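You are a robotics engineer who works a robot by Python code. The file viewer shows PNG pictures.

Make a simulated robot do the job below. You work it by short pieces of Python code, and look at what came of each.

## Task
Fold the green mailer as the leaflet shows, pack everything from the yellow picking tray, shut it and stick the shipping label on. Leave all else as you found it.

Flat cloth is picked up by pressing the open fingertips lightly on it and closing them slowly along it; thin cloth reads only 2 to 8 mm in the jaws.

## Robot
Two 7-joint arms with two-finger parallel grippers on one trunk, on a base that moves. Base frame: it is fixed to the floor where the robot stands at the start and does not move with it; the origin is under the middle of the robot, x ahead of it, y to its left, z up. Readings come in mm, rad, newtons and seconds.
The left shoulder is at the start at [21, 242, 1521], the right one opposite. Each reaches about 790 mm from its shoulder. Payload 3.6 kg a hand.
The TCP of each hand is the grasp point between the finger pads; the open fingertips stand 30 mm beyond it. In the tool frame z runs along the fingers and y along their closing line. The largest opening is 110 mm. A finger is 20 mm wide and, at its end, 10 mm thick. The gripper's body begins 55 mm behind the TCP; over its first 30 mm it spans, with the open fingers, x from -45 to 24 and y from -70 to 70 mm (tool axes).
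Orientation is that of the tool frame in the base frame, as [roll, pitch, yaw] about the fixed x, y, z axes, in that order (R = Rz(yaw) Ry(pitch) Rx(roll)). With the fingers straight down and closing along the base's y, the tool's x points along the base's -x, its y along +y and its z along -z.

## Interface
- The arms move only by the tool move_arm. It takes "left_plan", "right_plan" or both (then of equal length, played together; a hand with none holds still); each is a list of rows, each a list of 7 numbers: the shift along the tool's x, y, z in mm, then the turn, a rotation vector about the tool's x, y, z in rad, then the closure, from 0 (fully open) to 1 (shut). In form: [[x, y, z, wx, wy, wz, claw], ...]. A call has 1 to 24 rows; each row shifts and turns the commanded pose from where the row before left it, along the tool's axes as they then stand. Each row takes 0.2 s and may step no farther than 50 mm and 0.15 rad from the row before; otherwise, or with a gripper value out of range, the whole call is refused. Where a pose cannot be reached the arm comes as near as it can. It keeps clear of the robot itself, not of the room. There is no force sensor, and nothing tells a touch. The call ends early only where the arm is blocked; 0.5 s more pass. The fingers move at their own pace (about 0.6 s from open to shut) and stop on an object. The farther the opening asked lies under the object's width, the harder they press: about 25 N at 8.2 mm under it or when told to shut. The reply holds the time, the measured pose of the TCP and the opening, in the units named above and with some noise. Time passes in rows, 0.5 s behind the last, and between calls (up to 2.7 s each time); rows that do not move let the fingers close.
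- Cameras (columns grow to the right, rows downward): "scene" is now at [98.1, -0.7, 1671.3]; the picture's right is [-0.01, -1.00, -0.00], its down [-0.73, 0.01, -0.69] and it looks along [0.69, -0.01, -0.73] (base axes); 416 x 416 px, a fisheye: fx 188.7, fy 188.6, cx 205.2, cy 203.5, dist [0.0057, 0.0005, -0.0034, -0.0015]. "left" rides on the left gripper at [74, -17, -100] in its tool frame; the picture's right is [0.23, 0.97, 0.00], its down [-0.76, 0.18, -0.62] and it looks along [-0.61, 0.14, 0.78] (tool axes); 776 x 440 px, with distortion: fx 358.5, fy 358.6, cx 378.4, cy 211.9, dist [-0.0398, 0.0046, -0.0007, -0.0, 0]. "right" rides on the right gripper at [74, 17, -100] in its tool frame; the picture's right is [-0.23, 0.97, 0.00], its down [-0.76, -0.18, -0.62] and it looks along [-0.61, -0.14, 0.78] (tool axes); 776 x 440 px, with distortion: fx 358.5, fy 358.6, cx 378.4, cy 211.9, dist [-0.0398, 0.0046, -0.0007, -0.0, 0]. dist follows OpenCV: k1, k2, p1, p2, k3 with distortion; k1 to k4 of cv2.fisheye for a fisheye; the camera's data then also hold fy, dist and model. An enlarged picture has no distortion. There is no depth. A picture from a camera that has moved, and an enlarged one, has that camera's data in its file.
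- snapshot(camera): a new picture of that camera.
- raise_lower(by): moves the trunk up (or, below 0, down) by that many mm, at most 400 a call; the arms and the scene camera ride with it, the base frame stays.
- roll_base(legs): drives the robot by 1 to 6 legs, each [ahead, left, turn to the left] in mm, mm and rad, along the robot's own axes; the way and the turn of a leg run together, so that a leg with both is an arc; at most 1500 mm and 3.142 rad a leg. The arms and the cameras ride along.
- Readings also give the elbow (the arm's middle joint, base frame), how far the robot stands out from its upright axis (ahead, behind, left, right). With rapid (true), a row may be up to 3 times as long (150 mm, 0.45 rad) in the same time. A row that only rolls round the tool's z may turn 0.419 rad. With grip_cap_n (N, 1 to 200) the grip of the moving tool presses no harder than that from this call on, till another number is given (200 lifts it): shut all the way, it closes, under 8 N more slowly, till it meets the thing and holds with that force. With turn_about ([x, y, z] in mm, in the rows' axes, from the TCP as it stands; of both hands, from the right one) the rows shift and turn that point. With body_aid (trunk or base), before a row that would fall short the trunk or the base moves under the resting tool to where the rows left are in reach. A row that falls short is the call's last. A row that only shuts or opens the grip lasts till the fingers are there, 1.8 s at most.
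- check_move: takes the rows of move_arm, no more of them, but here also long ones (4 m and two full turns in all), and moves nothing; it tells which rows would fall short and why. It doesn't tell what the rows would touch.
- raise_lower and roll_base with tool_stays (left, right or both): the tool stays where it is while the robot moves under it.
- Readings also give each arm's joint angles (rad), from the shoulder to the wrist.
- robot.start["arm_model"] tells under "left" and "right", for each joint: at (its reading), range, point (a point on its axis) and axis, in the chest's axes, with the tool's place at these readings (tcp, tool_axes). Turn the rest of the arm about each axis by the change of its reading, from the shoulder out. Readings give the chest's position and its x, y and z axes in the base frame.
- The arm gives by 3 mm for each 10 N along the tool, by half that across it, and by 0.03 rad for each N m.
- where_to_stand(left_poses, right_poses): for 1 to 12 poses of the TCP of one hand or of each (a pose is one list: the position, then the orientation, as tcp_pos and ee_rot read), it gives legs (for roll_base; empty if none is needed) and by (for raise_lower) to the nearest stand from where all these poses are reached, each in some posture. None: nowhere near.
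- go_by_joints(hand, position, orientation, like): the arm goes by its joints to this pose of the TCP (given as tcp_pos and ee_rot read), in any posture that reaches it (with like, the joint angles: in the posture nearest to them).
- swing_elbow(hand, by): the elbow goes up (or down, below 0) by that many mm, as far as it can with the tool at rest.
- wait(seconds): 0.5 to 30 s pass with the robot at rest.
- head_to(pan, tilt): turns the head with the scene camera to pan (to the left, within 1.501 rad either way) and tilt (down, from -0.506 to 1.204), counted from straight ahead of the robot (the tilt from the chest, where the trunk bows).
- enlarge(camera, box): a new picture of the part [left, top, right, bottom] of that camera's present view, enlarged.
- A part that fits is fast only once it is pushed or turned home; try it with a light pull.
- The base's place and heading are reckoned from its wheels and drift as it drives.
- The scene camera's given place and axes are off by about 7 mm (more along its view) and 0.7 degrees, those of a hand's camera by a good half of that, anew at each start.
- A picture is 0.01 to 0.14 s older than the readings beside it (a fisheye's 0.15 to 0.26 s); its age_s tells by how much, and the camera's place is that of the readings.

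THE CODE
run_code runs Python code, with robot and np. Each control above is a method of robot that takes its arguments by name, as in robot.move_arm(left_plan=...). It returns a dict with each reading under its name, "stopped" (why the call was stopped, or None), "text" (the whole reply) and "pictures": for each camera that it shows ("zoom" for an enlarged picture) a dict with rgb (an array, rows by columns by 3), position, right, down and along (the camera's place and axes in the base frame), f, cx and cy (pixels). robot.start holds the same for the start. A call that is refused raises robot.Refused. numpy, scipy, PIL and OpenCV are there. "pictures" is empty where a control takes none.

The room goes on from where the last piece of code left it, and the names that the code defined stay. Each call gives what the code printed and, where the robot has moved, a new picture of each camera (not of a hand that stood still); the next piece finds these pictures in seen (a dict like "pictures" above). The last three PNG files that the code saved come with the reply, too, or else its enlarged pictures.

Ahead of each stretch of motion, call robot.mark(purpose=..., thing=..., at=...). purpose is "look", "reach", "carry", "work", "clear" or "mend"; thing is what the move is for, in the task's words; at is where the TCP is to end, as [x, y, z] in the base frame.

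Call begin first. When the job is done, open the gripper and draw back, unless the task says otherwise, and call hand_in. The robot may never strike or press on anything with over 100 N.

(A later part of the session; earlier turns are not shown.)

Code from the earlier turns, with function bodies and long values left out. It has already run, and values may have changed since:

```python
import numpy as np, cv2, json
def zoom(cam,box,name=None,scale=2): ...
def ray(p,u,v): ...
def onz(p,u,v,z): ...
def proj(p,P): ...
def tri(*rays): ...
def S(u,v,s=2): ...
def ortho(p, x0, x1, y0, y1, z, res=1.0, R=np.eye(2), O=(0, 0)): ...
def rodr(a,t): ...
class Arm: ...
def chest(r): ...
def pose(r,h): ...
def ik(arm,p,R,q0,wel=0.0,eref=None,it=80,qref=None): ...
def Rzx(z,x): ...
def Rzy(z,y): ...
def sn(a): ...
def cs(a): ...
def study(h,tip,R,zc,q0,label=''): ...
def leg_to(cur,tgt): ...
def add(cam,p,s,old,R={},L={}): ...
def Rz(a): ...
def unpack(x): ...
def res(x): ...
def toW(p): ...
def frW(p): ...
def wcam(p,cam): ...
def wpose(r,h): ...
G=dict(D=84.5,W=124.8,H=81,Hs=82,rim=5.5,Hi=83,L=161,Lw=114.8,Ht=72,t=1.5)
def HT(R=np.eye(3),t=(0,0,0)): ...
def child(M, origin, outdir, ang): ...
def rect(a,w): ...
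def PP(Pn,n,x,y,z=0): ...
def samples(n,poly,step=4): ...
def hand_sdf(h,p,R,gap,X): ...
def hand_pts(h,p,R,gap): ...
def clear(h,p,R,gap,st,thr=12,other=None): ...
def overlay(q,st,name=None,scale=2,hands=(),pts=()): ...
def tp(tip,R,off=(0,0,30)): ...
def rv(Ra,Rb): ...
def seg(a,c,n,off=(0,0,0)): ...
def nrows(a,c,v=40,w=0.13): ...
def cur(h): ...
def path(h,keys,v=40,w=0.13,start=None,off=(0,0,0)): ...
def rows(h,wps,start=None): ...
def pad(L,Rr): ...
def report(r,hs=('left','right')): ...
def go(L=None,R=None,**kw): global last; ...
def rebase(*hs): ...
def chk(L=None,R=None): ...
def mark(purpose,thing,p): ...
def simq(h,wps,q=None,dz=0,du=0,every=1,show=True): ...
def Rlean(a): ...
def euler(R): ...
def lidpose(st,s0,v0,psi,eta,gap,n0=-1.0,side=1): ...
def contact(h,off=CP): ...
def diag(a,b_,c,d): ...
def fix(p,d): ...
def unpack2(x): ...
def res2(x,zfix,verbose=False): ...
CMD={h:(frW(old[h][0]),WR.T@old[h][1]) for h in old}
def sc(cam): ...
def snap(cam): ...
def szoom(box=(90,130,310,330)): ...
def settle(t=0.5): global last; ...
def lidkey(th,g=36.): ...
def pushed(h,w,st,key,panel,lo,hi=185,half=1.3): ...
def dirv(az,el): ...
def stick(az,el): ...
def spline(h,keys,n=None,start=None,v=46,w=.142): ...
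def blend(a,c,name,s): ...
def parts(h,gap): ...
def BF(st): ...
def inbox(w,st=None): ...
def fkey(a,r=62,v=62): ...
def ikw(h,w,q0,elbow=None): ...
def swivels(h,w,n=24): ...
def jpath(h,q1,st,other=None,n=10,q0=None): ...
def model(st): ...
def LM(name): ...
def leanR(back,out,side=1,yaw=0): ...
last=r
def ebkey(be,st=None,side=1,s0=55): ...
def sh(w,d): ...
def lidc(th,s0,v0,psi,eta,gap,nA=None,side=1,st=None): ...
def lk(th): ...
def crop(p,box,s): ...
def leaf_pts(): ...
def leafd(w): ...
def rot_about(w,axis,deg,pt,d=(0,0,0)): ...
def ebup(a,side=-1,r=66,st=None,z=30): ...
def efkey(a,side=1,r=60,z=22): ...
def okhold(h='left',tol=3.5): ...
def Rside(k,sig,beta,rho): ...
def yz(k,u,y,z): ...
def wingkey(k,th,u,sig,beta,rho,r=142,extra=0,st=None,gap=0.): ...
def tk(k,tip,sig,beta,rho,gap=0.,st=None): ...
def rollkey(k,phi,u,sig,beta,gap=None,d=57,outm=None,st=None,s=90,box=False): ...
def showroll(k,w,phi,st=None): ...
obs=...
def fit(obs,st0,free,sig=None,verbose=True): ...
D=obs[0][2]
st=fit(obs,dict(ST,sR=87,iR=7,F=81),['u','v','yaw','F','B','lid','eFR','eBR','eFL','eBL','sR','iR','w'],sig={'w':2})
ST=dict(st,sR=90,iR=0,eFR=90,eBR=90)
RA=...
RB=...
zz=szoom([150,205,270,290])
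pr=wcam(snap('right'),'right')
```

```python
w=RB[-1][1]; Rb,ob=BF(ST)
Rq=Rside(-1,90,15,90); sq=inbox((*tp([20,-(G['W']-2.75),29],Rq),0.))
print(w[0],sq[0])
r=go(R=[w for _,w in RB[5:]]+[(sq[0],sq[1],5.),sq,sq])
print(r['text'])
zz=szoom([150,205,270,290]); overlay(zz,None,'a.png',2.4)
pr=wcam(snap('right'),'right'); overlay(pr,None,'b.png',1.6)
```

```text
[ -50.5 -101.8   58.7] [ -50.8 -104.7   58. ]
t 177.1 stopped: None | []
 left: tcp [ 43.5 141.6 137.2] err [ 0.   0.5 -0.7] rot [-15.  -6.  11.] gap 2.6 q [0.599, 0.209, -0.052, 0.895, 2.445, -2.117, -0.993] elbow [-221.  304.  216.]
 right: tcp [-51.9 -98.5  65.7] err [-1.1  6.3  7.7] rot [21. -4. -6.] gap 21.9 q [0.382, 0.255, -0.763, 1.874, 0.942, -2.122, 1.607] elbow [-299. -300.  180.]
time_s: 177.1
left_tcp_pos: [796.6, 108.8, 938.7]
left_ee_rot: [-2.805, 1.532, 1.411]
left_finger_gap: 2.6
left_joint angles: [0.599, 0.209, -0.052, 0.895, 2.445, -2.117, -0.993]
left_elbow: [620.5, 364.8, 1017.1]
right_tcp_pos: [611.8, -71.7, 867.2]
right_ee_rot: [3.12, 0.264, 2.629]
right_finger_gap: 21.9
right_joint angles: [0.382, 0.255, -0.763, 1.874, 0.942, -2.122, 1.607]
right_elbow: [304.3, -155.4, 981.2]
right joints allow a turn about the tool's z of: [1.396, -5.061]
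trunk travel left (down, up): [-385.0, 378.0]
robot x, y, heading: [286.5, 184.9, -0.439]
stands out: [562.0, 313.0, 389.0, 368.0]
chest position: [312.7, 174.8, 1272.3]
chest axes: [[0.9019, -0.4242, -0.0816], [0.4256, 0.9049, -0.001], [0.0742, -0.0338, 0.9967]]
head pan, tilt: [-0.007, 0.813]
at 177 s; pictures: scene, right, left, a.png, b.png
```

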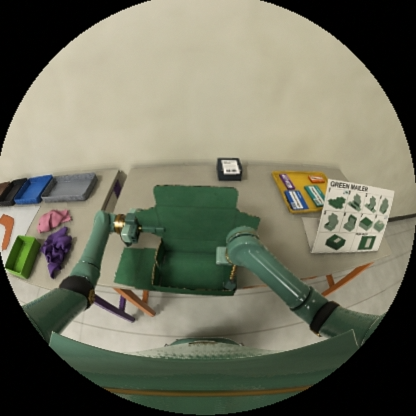

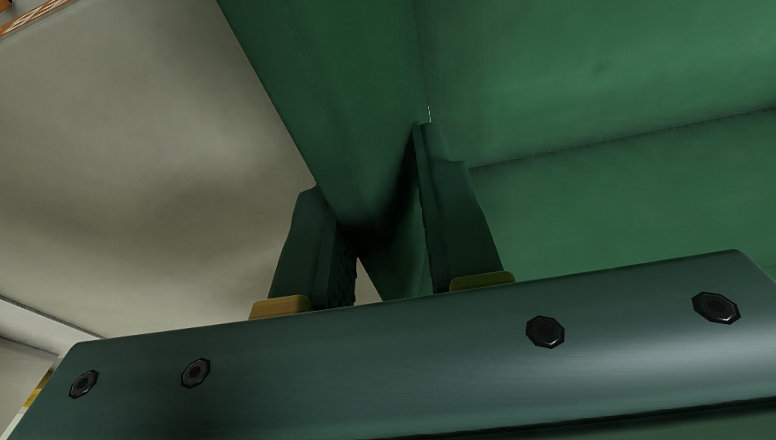

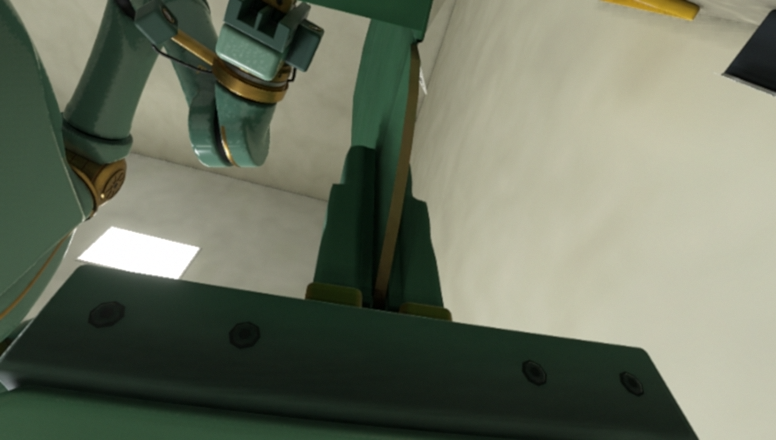

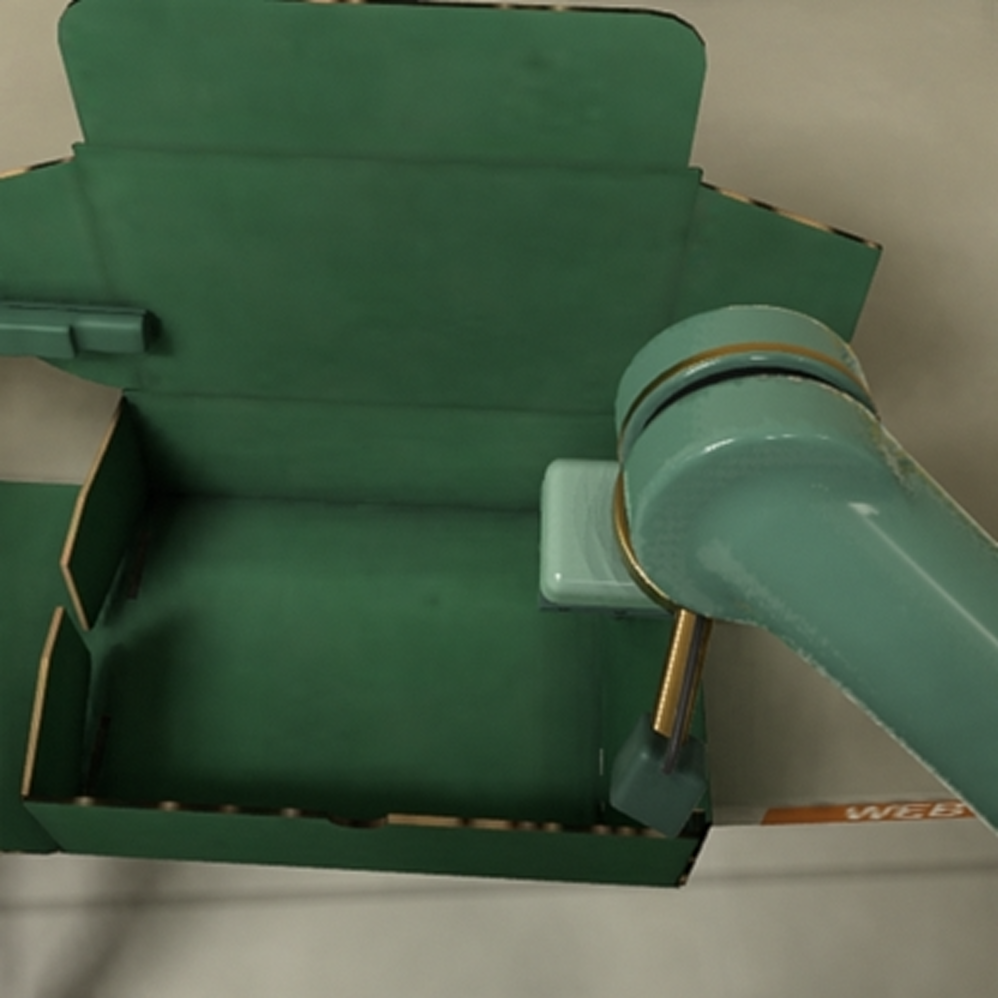

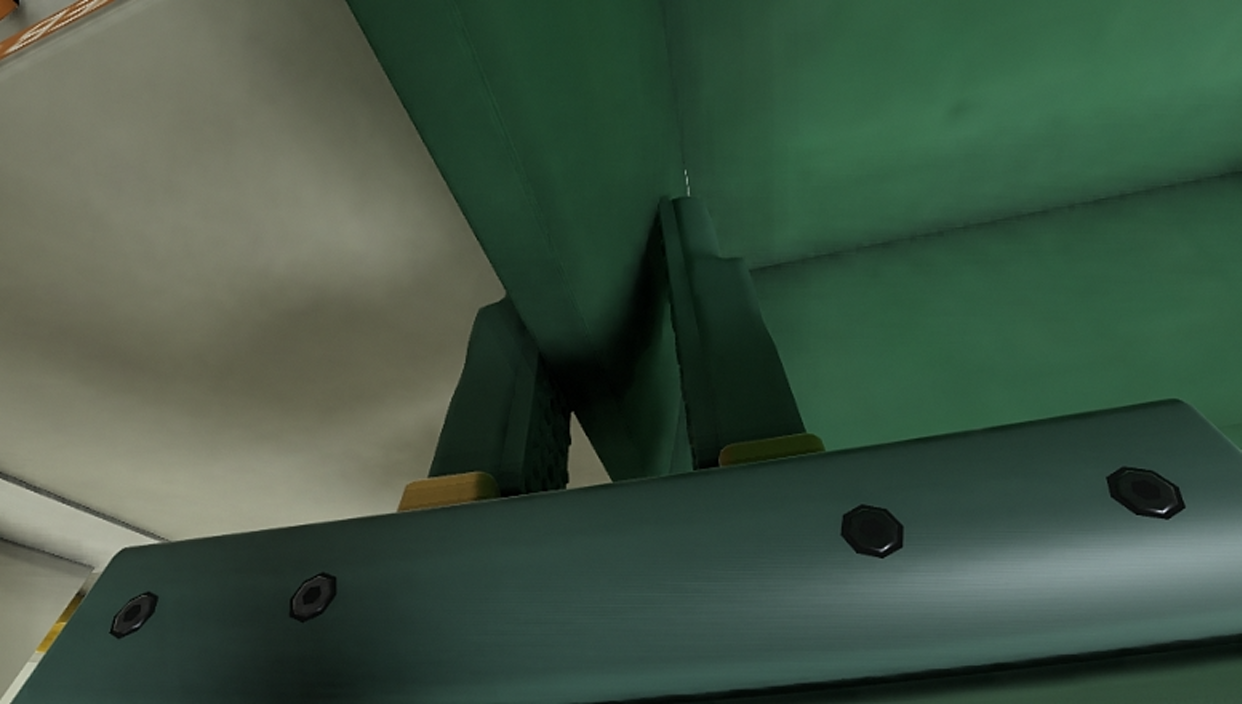

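```python
w=sh(sq,[0,2,8.5]); mark('work','right inner wall of the green mailer',w[0])
r=go(R=[w,w,w]); print([l for l in r['text'].split('\n') if not l.startswith(('left_','right_','robot','stands','chest','head','trunk','right joints'))])
zz=szoom([150,205,270,290]); overlay(zz,None,'a.png',2.4)
```

```text
t 177.8 stopped: None | []
 left: tcp [ 42.5 139.9 137.1] err [-1.  -1.1 -0.8] rot [-18.  -1.  10.] gap 2.6 q [0.599, 0.208, -0.052, 0.895, 2.45, -2.117, -0.99] elbow [-223.  304.  218.]
 right: tcp [ -52.9 -102.1   66.8] err [-2.1  0.6  0.3] rot [21. -4. -6.] gap 21.2 q [0.377, 0.257, -0.757, 1.883, 0.948, -2.136, 1.611] elbow [-300. -300.  183.]
['time_s: 177.8']
at 178 s; pictures: scene, left, a.png
```

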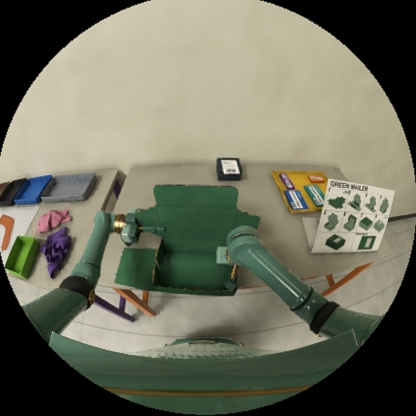

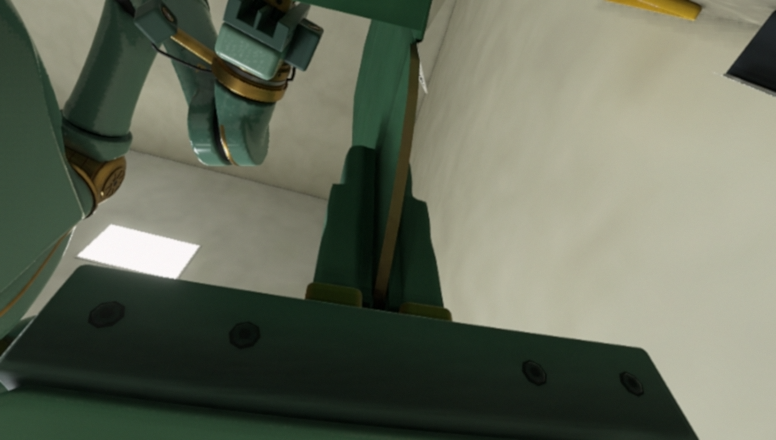

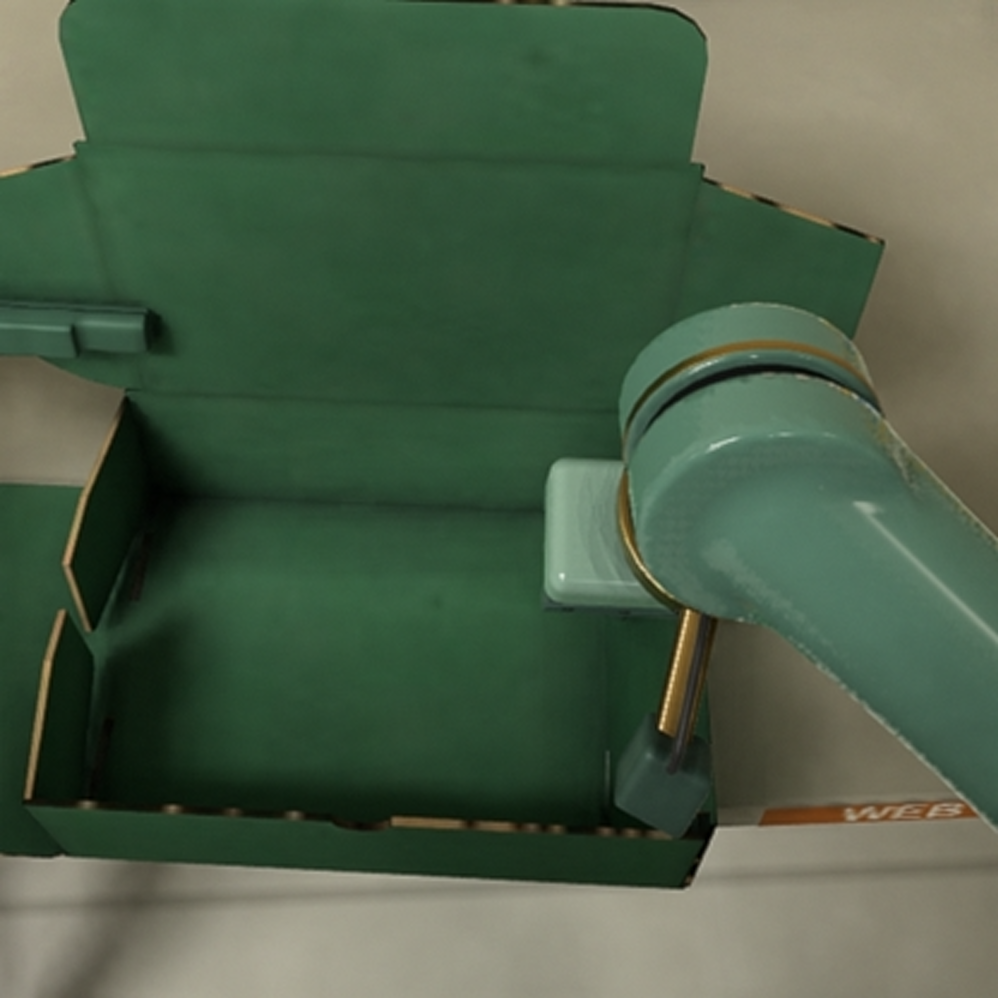

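```python
pr=wcam(snap('right'),'right'); 
y1=wcam(zoom('right',[300,0,520,200]),'right'); overlay(y1,None,'a.png',1.6)
y2=wcam(zoom('right',[280,170,500,320]),'right'); overlay(y2,None,'b.png',1.6)
y3=szoom([212,250,248,286]); overlay(y3,None,'c.png',2.4)
```

```text
at 178 s; pictures: a.png, b.png, c.png
```

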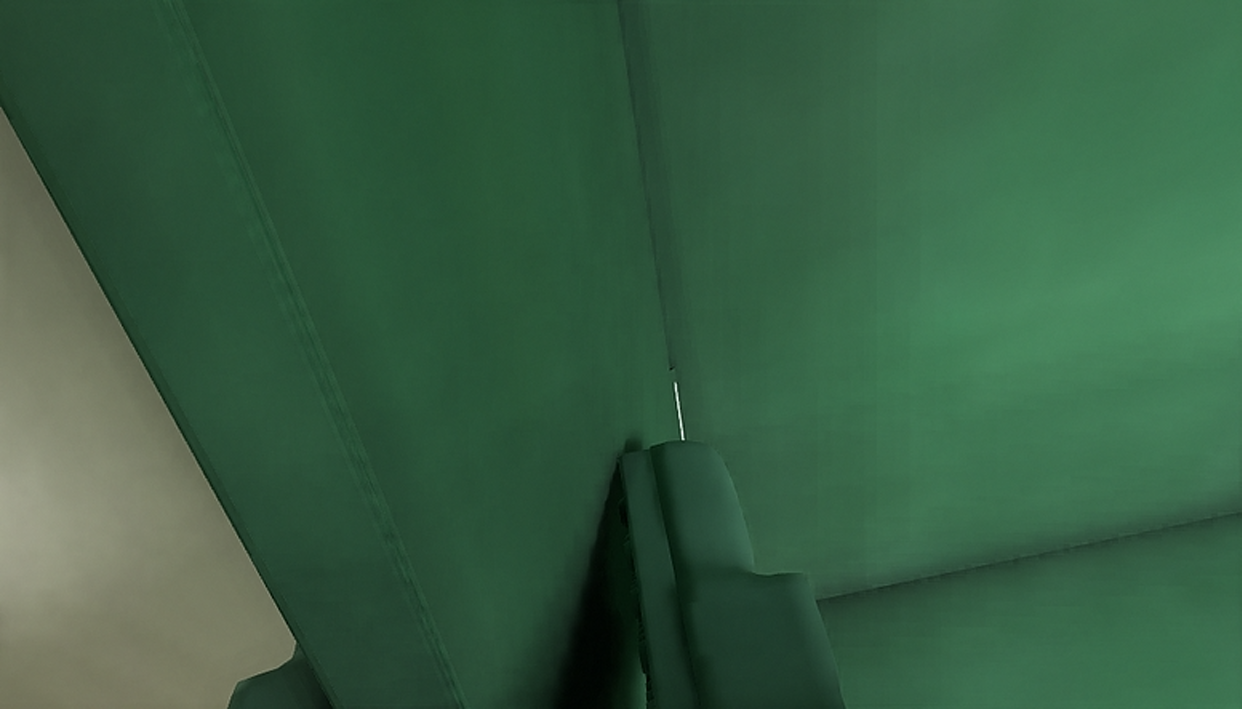

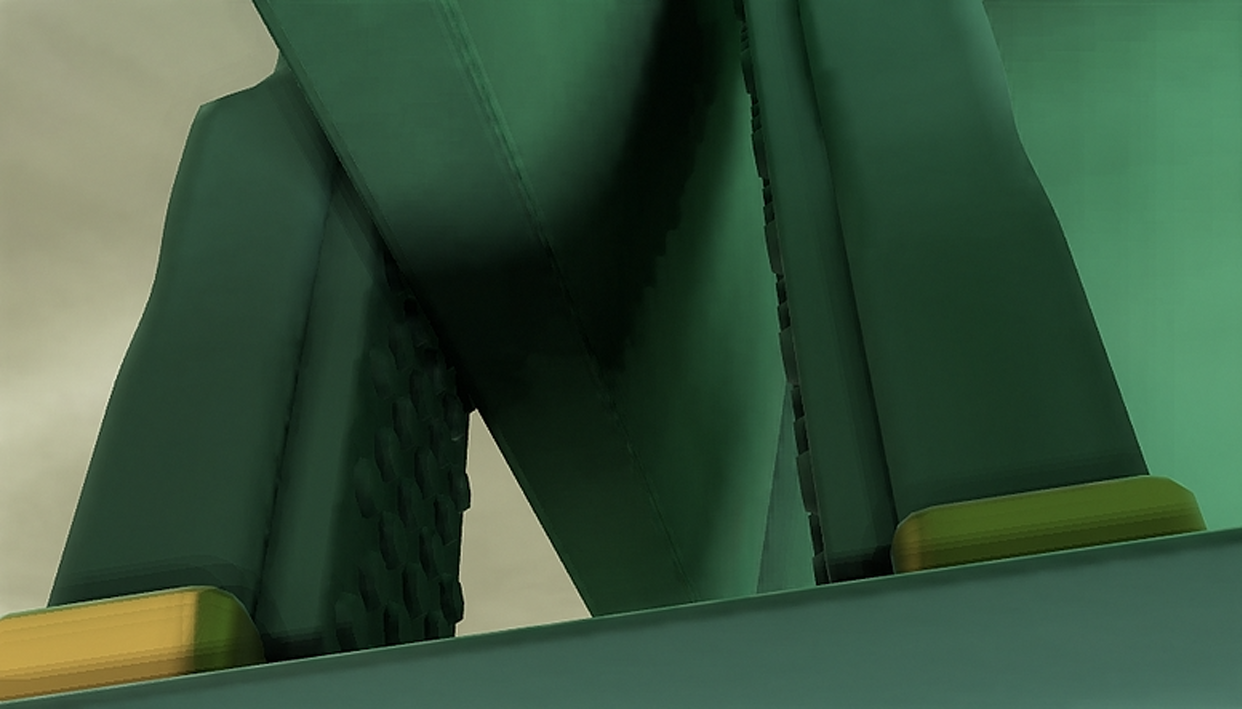

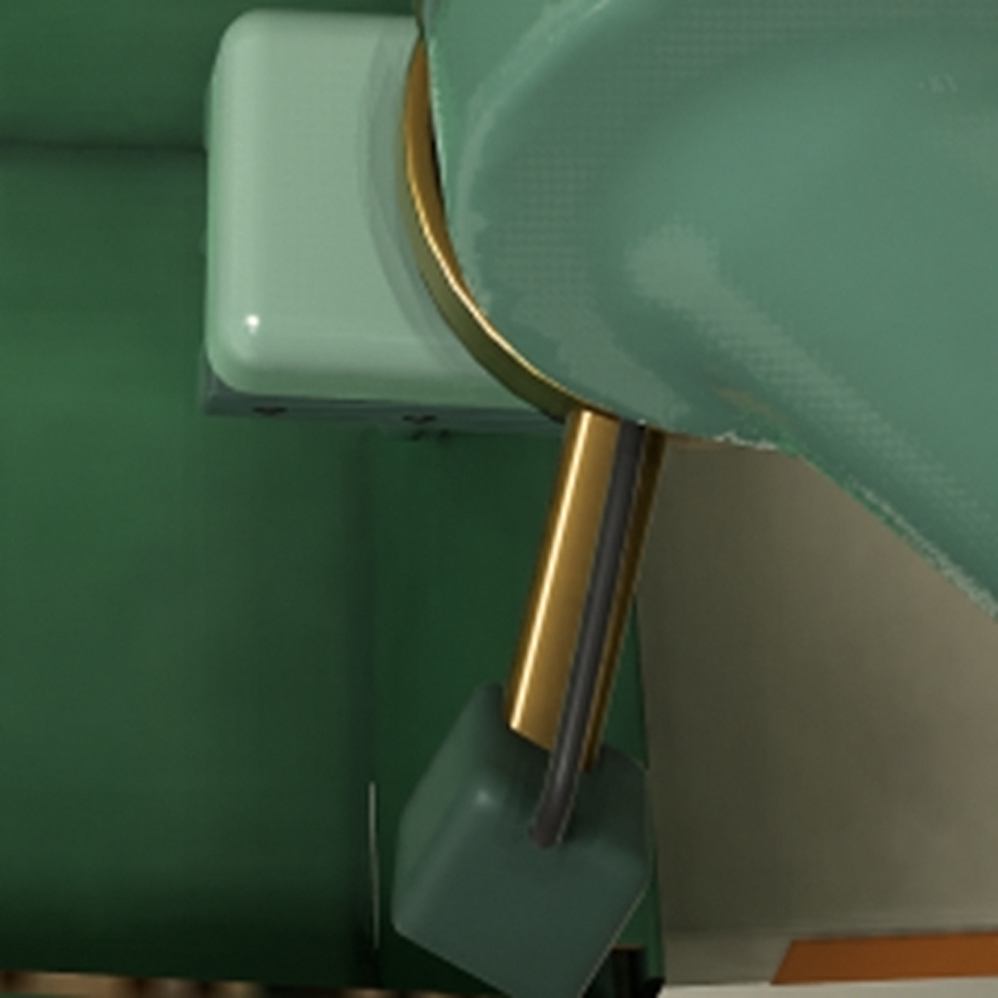

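```python
p,R=wpose(last,'right'); g=last['right_finger_gap']; Rb,ob=BF(ST)
for nm,o in(('outer tip',(0,-g/2,30)),('outer at rim',(0,-g/2,-15)),('inner tip',(0,g/2,30))):
    X=Rb.T@(p+R@o-ob); print(nm,'u %.1f y %.1f z %.1f'%(X[0],G['W']+X[1],X[2]))
def pinch(k,gap,z,beta=6,u=8,y=-1.3,st=None,cmd=None,sig=90):
    "tool upright over the side wall, outer pad at y, jaws gap wide, fingertips at height z"
    R=Rside(k,sig,beta,90); w=inbox((*tp([u,k*(G['W']-y),z],R,(0,k*gap/2,30)),float(gap if cmd is None else cmd)),st); return w
for a in((26,36,14,18),(31,26,11,14),(36,17,8,10),(38,11,6,8)):
    w=pinch(-1,*a); ph=[x for x in range(140,181) if min(v.min() for v in hand_sdf('right',*w,(samples('iR',model(dict(ST,iR=x))['iR'][1])@model(dict(ST,iR=x,rR=90))['iR'][0].T)[:,:3]).values())>1.3]
    print(a,w[0].round(1),ph[:1],clear('right',*w,dict(ST,iR=160,rR=90),thr=12))
simq('right',[pinch(-1,38,11),pinch(-1,8,11)])
```

```text
outer tip u 17.7 y -4.8 z 37.6
outer at rim u 5.9 y -5.7 z 81.1
inner tip u 17.8 y 16.4 z 38.1
(26, 36, 14, 18) [-51.5 -95.7  65.1] [160] fin-/rR:1 fin-/sR:1 tip-/sR:1 tip+/iR:1 fin-/eBR:3 tip-/eBR:3 fin-/iR:7 fin+/iR:11 tip-/iR:12
(31, 26, 11, 14) [-53.8 -93.   55.4] [159] fin-/rR:1 fin-/sR:1 tip-/sR:1 tip+/iR:3 tip-/eBR:3 fin-/eBR:3 fin-/iR:7 fin-/eFR:11
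(36, 17, 8, 10) [-56.  -90.3  46.7] [158] fin-/rR:1 fin-/sR:1 tip-/sR:1 tip-/eBR:3 fin-/eBR:3 tip+/iR:5 fin-/iR:7 fin-/eFR:8 tip-/eFR:9
(38, 11, 6, 8) [-56.9 -89.2  40.8] [158] fin-/rR:1 fin-/sR:1 tip-/sR:1 tip-/eBR:3 fin-/eBR:3 tip+/iR:4 tip-/eFR:6 fin-/eFR:7 fin-/iR:7 tip+/base:9 tip-/base:9 body/iR:9 body/rR:9 body/sR:9 tip+/TABLE:10 tip-/TABLE:10
0 [0.41, 0.18, -0.74, 1.71, 1.06, -2.2, 1.6] elbow [-290. -278.  182.] wrist [-77. -88. 230.] 
1 [0.4, 0.21, -0.73, 1.74, 1.07, -2.19, 1.59] elbow [-294. -289.  182.] wrist [ -78. -103.  230.]
at 178 s; pictures: none, as the robot has not moved
```

```python
Y=-3.8
D1=[pinch(-1,g_,z_,b_,u_,Y) for g_,z_,b_,u_ in((27,38,15,18),(31,29,12,15),(35,19,9,11),(38,11,6,8))]
S1=[pinch(-1,g_,z_,6,8,Y,cmd=c_) for g_,z_,c_ in((33,11,30),(28,11.3,22),(23,11.6,14),(21,11.8,12))]
mark('work','right inner wall of the green mailer',S1[-1][0]); r=go(R=D1+S1); print([l for l in r['text'].split('\n') if not l.startswith(('left_','right_','robot','stands','chest','head','trunk','right joints'))])
zz=szoom([150,205,270,290]); overlay(zz,None,'a.png',2.4)
```

```text
t 179.7 stopped: None | []
 left: tcp [ 43.6 141.  137.3] err [ 0.   0.  -0.6] rot [-12.  -4.  15.] gap 2.6 q [0.6, 0.211, -0.052, 0.894, 2.449, -2.117, -0.991] elbow [-222.  306.  219.]
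 right: tcp [-58.2 -99.8  43.7] err [-0.4  0.4  2.1] rot [12.  5. -7.] gap 20.1 q [0.391, 0.201, -0.712, 1.752, 1.08, -2.21, 1.599] elbow [-295. -287.  182.]
['time_s: 179.7']
at 180 s; pictures: scene, right, left, a.png
```

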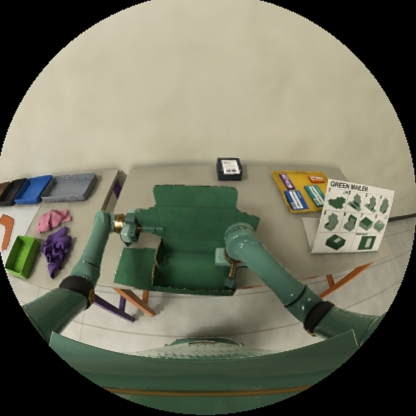

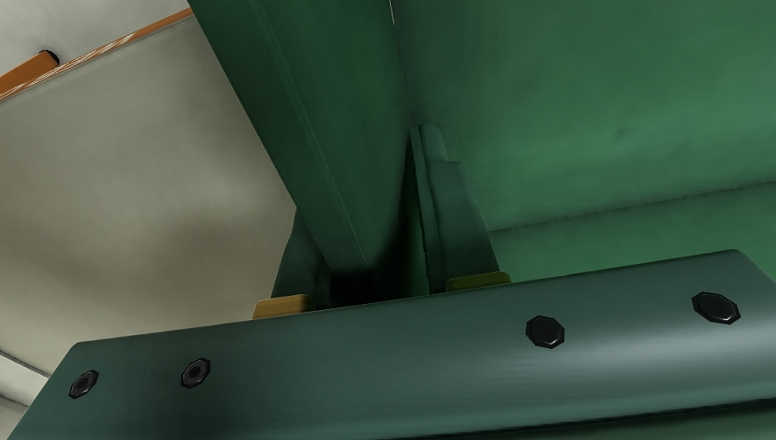

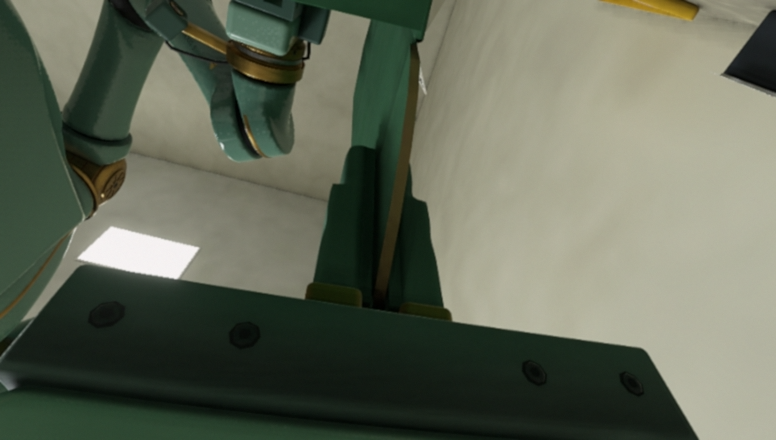

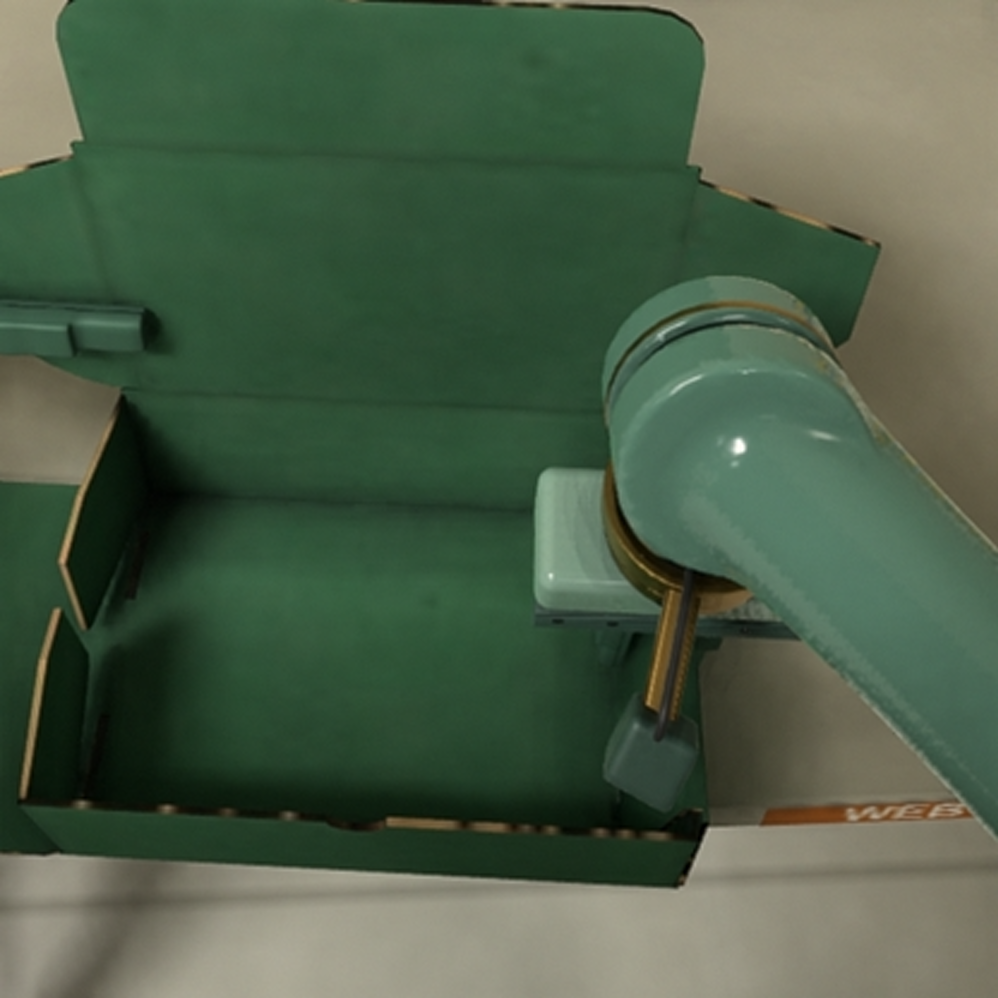

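```python
S2=[pinch(-1,g_,z_,6,8,Y,cmd=0) for g_,z_ in((19,13.5),(16,14.5),(15,14.5))]
r=go(R=S2); print([l for l in r['text'].split('\n') if not l.startswith(('left_','right_','robot','stands','chest','head','trunk','right joints'))])
y1=wcam(zoom('right',[250,0,560,300]),'right'); overlay(y1,None,'a.png',1.6)
```

```text
t 181.1 stopped: None | []
 left: tcp [ 43.9 141.5 137.8] err [ 0.4  0.5 -0.1] rot [-9. -5. 14.] gap 2.6 q [0.6, 0.213, -0.052, 0.897, 2.449, -2.117, -0.99] elbow [-221.  304.  216.]
 right: tcp [ -59.2 -102.9   44.8] err [-1.2  0.3  0.5] rot [-3.  6. -4.] gap 9.0 q [0.391, 0.204, -0.71, 1.756, 1.086, -2.231, 1.606] elbow [-295. -285.  182.]
['time_s: 181.1']
at 181 s; pictures: scene, right, a.png
```

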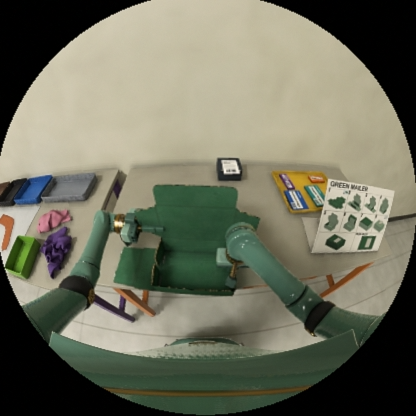

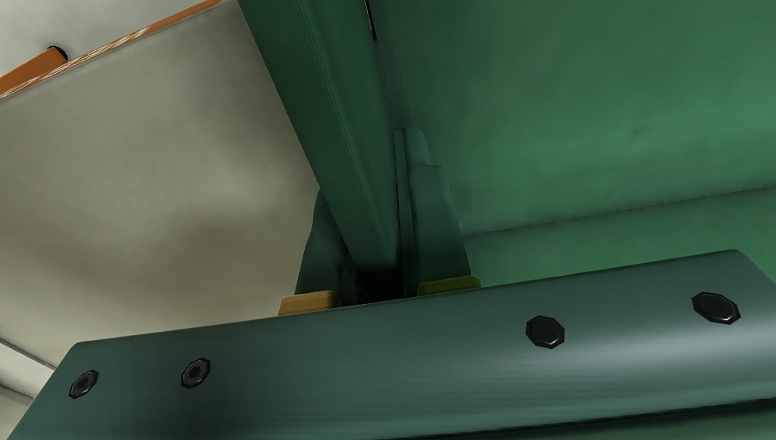

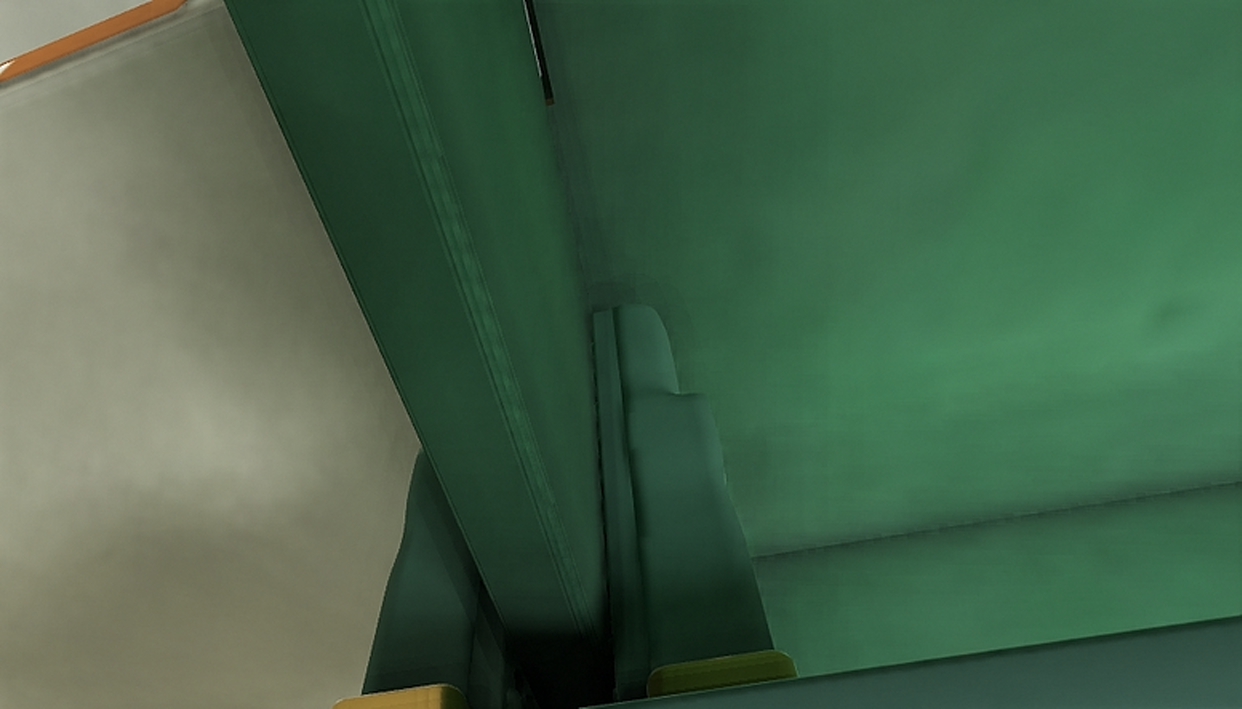

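```python
def extra(r): return [l for l in r['text'].split('\n') if not l.startswith(('left_','right_','robot x','stands','chest','head','trunk','right joints','left joints'))]
print(r['text'][-600:]); print([k for k in r.keys()])
P1=[pinch(-1,14,z_,6,8,Y,cmd=0) for z_ in(11,8,8)]
r=go(R=P1); print(extra(r))
y1=wcam(zoom('right',[250,0,560,300]),'right'); overlay(y1,None,'a.png',1.6)
y2=wcam(zoom('right',[320,0,430,70]),'right'); overlay(y2,None,'b.png',1.6)
```

```text
.99]
left_elbow: [620.7, 364.6, 1017.9]
right_tcp_pos: [603.3, -72.8, 846.3]
right_ee_rot: [-3.138, 0.099, 2.637]
right_finger_gap: 9.0
right_joint angles: [0.391, 0.204, -0.71, 1.756, 1.086, -2.231, 1.606]
right_elbow: [313.5, -143.3, 983.5]
right joints allow a turn about the tool's z of: [1.396, -4.887]
trunk travel left (down, up): [-385.0, 378.0]
robot x, y, heading: [286.4, 184.9, -0.439]
stands out: [563.0, 313.0, 389.0, 354.0]
chest position: [312.4, 171.6, 1271.7]
chest axes: [[0.9018, -0.4243, -0.0825], [0.4258, 0.9048, 0.0], [0.0747, -0.0351, 0.9966]]
head pan, tilt: [-0.007, 0.813]
['stopped', 'text', 'time_s', 'left_tcp_pos', 'left_ee_rot', 'left_finger_gap', 'left_joint angles', 'left_elbow', 'right_tcp_pos', 'right_ee_rot', 'right_finger_gap', 'right_joint angles', 'right_elbow', "right joints allow a turn about the tool's z of", 'trunk travel left (down, up)', 'robot x, y, heading', 'stands out', 'chest position', 'chest axes', 'head pan, tilt', 'pictures']
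t 181.7 stopped: None | []
 left: tcp [ 43.5 142.2 139. ] err [-0.   1.2  1.1] rot [-9. -8. 12.] gap 2.6 q [0.599, 0.213, -0.052, 0.897, 2.445, -2.115, -0.993] elbow [-221.  304.  216.]
 right: tcp [ -59.1 -102.9   44.7] err [-1.   0.8  6.9] rot [-2.  6. -3.] gap 9.0 q [0.393, 0.204, -0.709, 1.751, 1.084, -2.224, 1.599] elbow [-292. -284.  181.]
['time_s: 181.7']
at 182 s; pictures: scene, left, a.png, b.png
```

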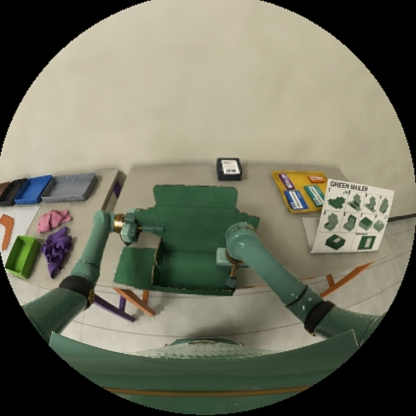

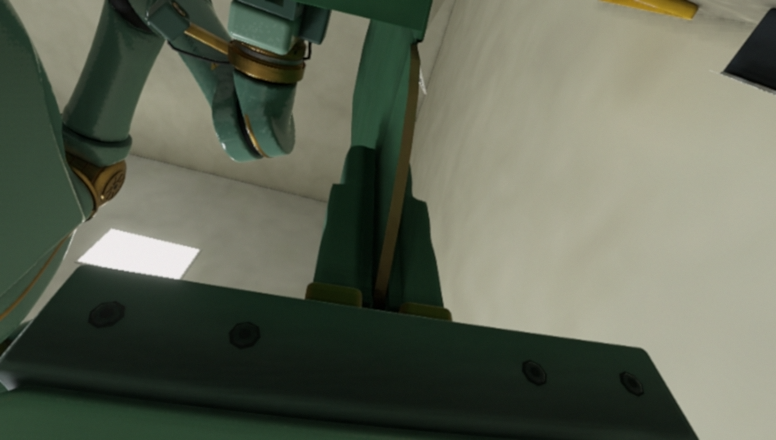

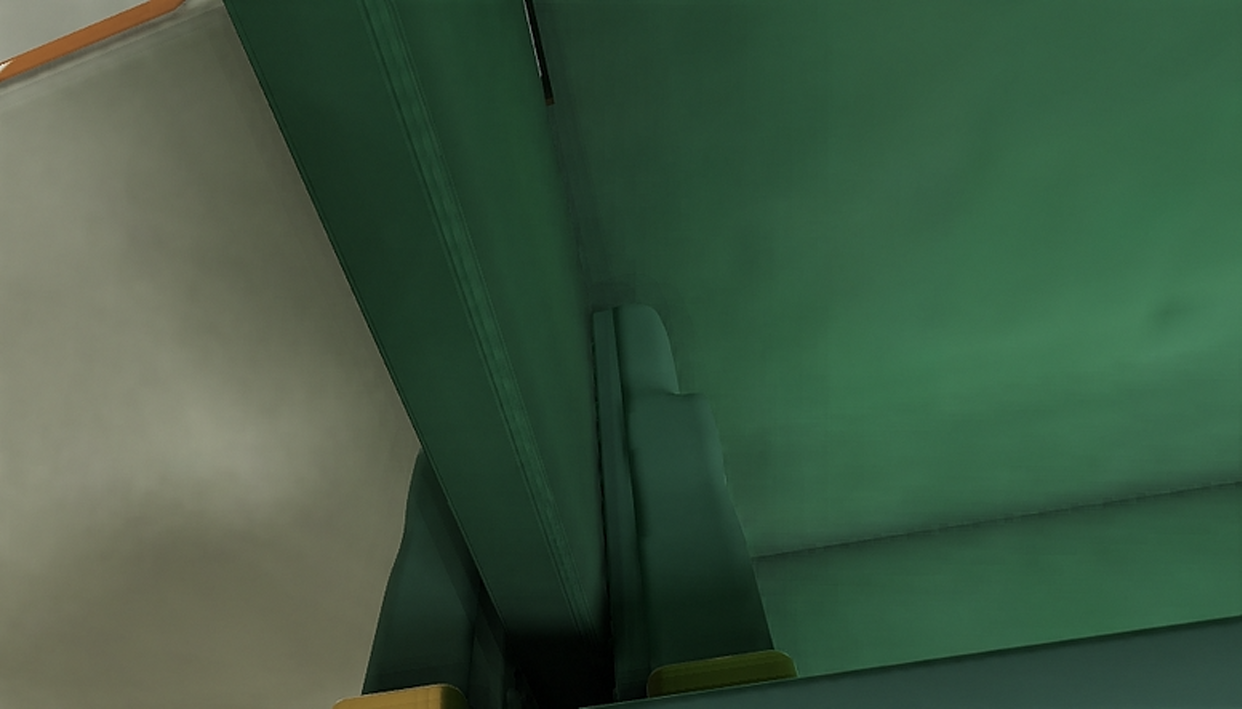

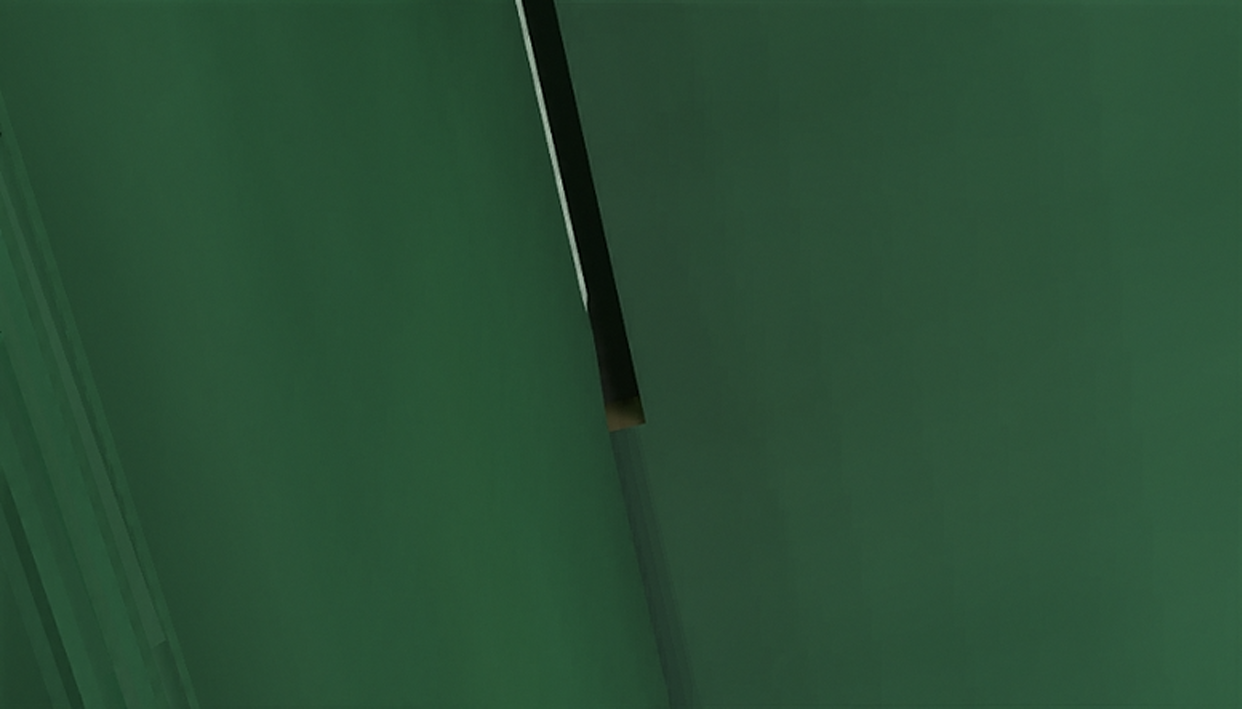

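```python
P2=[pinch(-1,14,z_,6,8,Y,cmd=0) for z_ in(8,7,6.5,6.5)]
r=go(R=P2,grip_cap_n=6); print(extra(r))
y1b=wcam(zoom('right',[250,0,560,300]),'right'); overlay(y1b,None,'a.png',1.6)
y2b=wcam(zoom('right',[320,0,430,70]),'right'); overlay(y2b,None,'b.png',1.6)
```

```text
t 182.6 stopped: None | []
 left: tcp [ 43.8 142.2 138.9] err [0.3 1.2 1. ] rot [-11.  -7.  13.] gap 2.6 q [0.599, 0.213, -0.052, 0.899, 2.445, -2.115, -0.99] elbow [-219.  308.  217.]
 right: tcp [ -58.5 -103.9   41.7] err [-0.4 -0.3  5.4] rot [-2. -7. -3.] gap 9.5 q [0.389, 0.211, -0.717, 1.752, 1.061, -2.197, 1.588] elbow [-296. -290.  179.]
['time_s: 182.6']
at 183 s; pictures: scene, a.png, b.png
```

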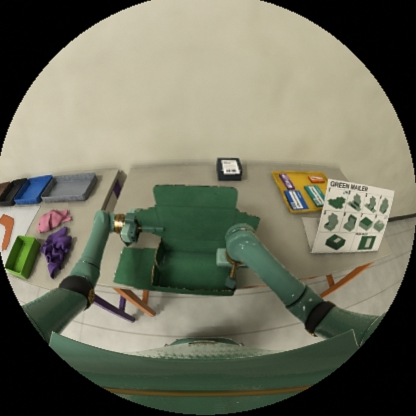

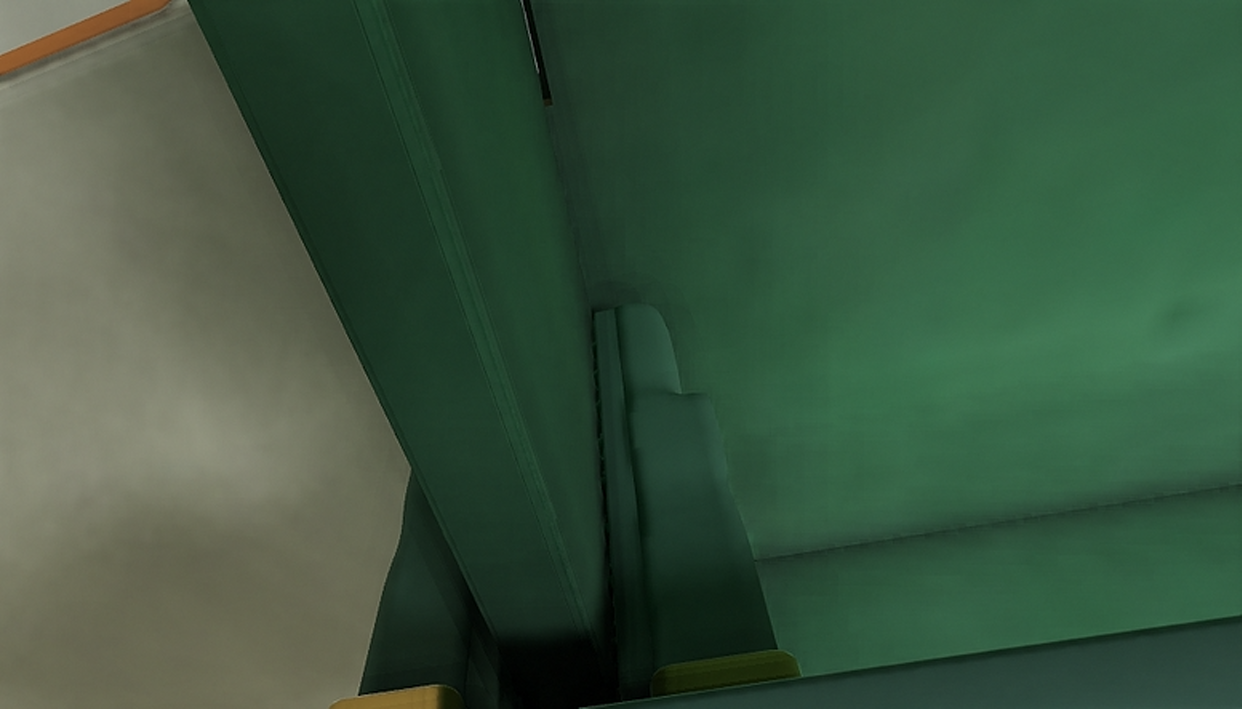

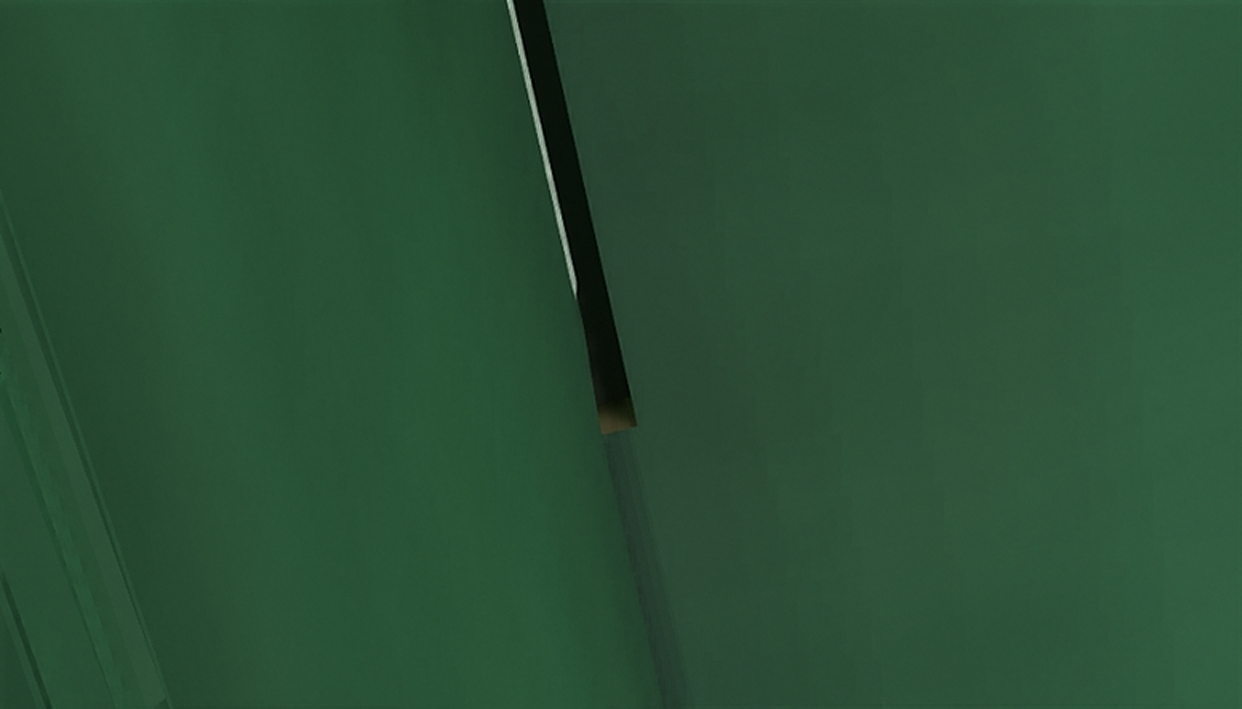

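```python
p,R=wpose(last,'right'); w=(np.array([CMD['right'][0][0],CMD['right'][0][1],40.]),CMD['right'][1],19.)
r=go(R=[w,w,w],grip_cap_n=200); print(extra(r))
y1b=wcam(zoom('right',[250,0,560,300]),'right'); overlay(y1b,None,'a.png',1.6)
y2b=wcam(zoom('right',[320,0,430,70]),'right'); overlay(y2b,None,'b.png',1.6)
y3=szoom([205,240,250,286]); overlay(y3,None,'c.png',2.4)
```

```text
t 183.3 stopped: None | []
 left: tcp [ 44.1 141.  137.7] err [ 0.6 -0.1 -0.2] rot [-12.  -5.  13.] gap 2.6 q [0.599, 0.211, -0.052, 0.899, 2.445, -2.115, -0.99] elbow [-219.  308.  217.]
 right: tcp [ -57.5 -103.7   41.1] err [0.6 0.  1.1] rot [-1.  2. -4.] gap 19.7 q [0.393, 0.208, -0.714, 1.745, 1.07, -2.204, 1.588] elbow [-294. -289.  181.]
['time_s: 183.3']
at 183 s; pictures: scene, right, left, a.png, b.png, c.png
```

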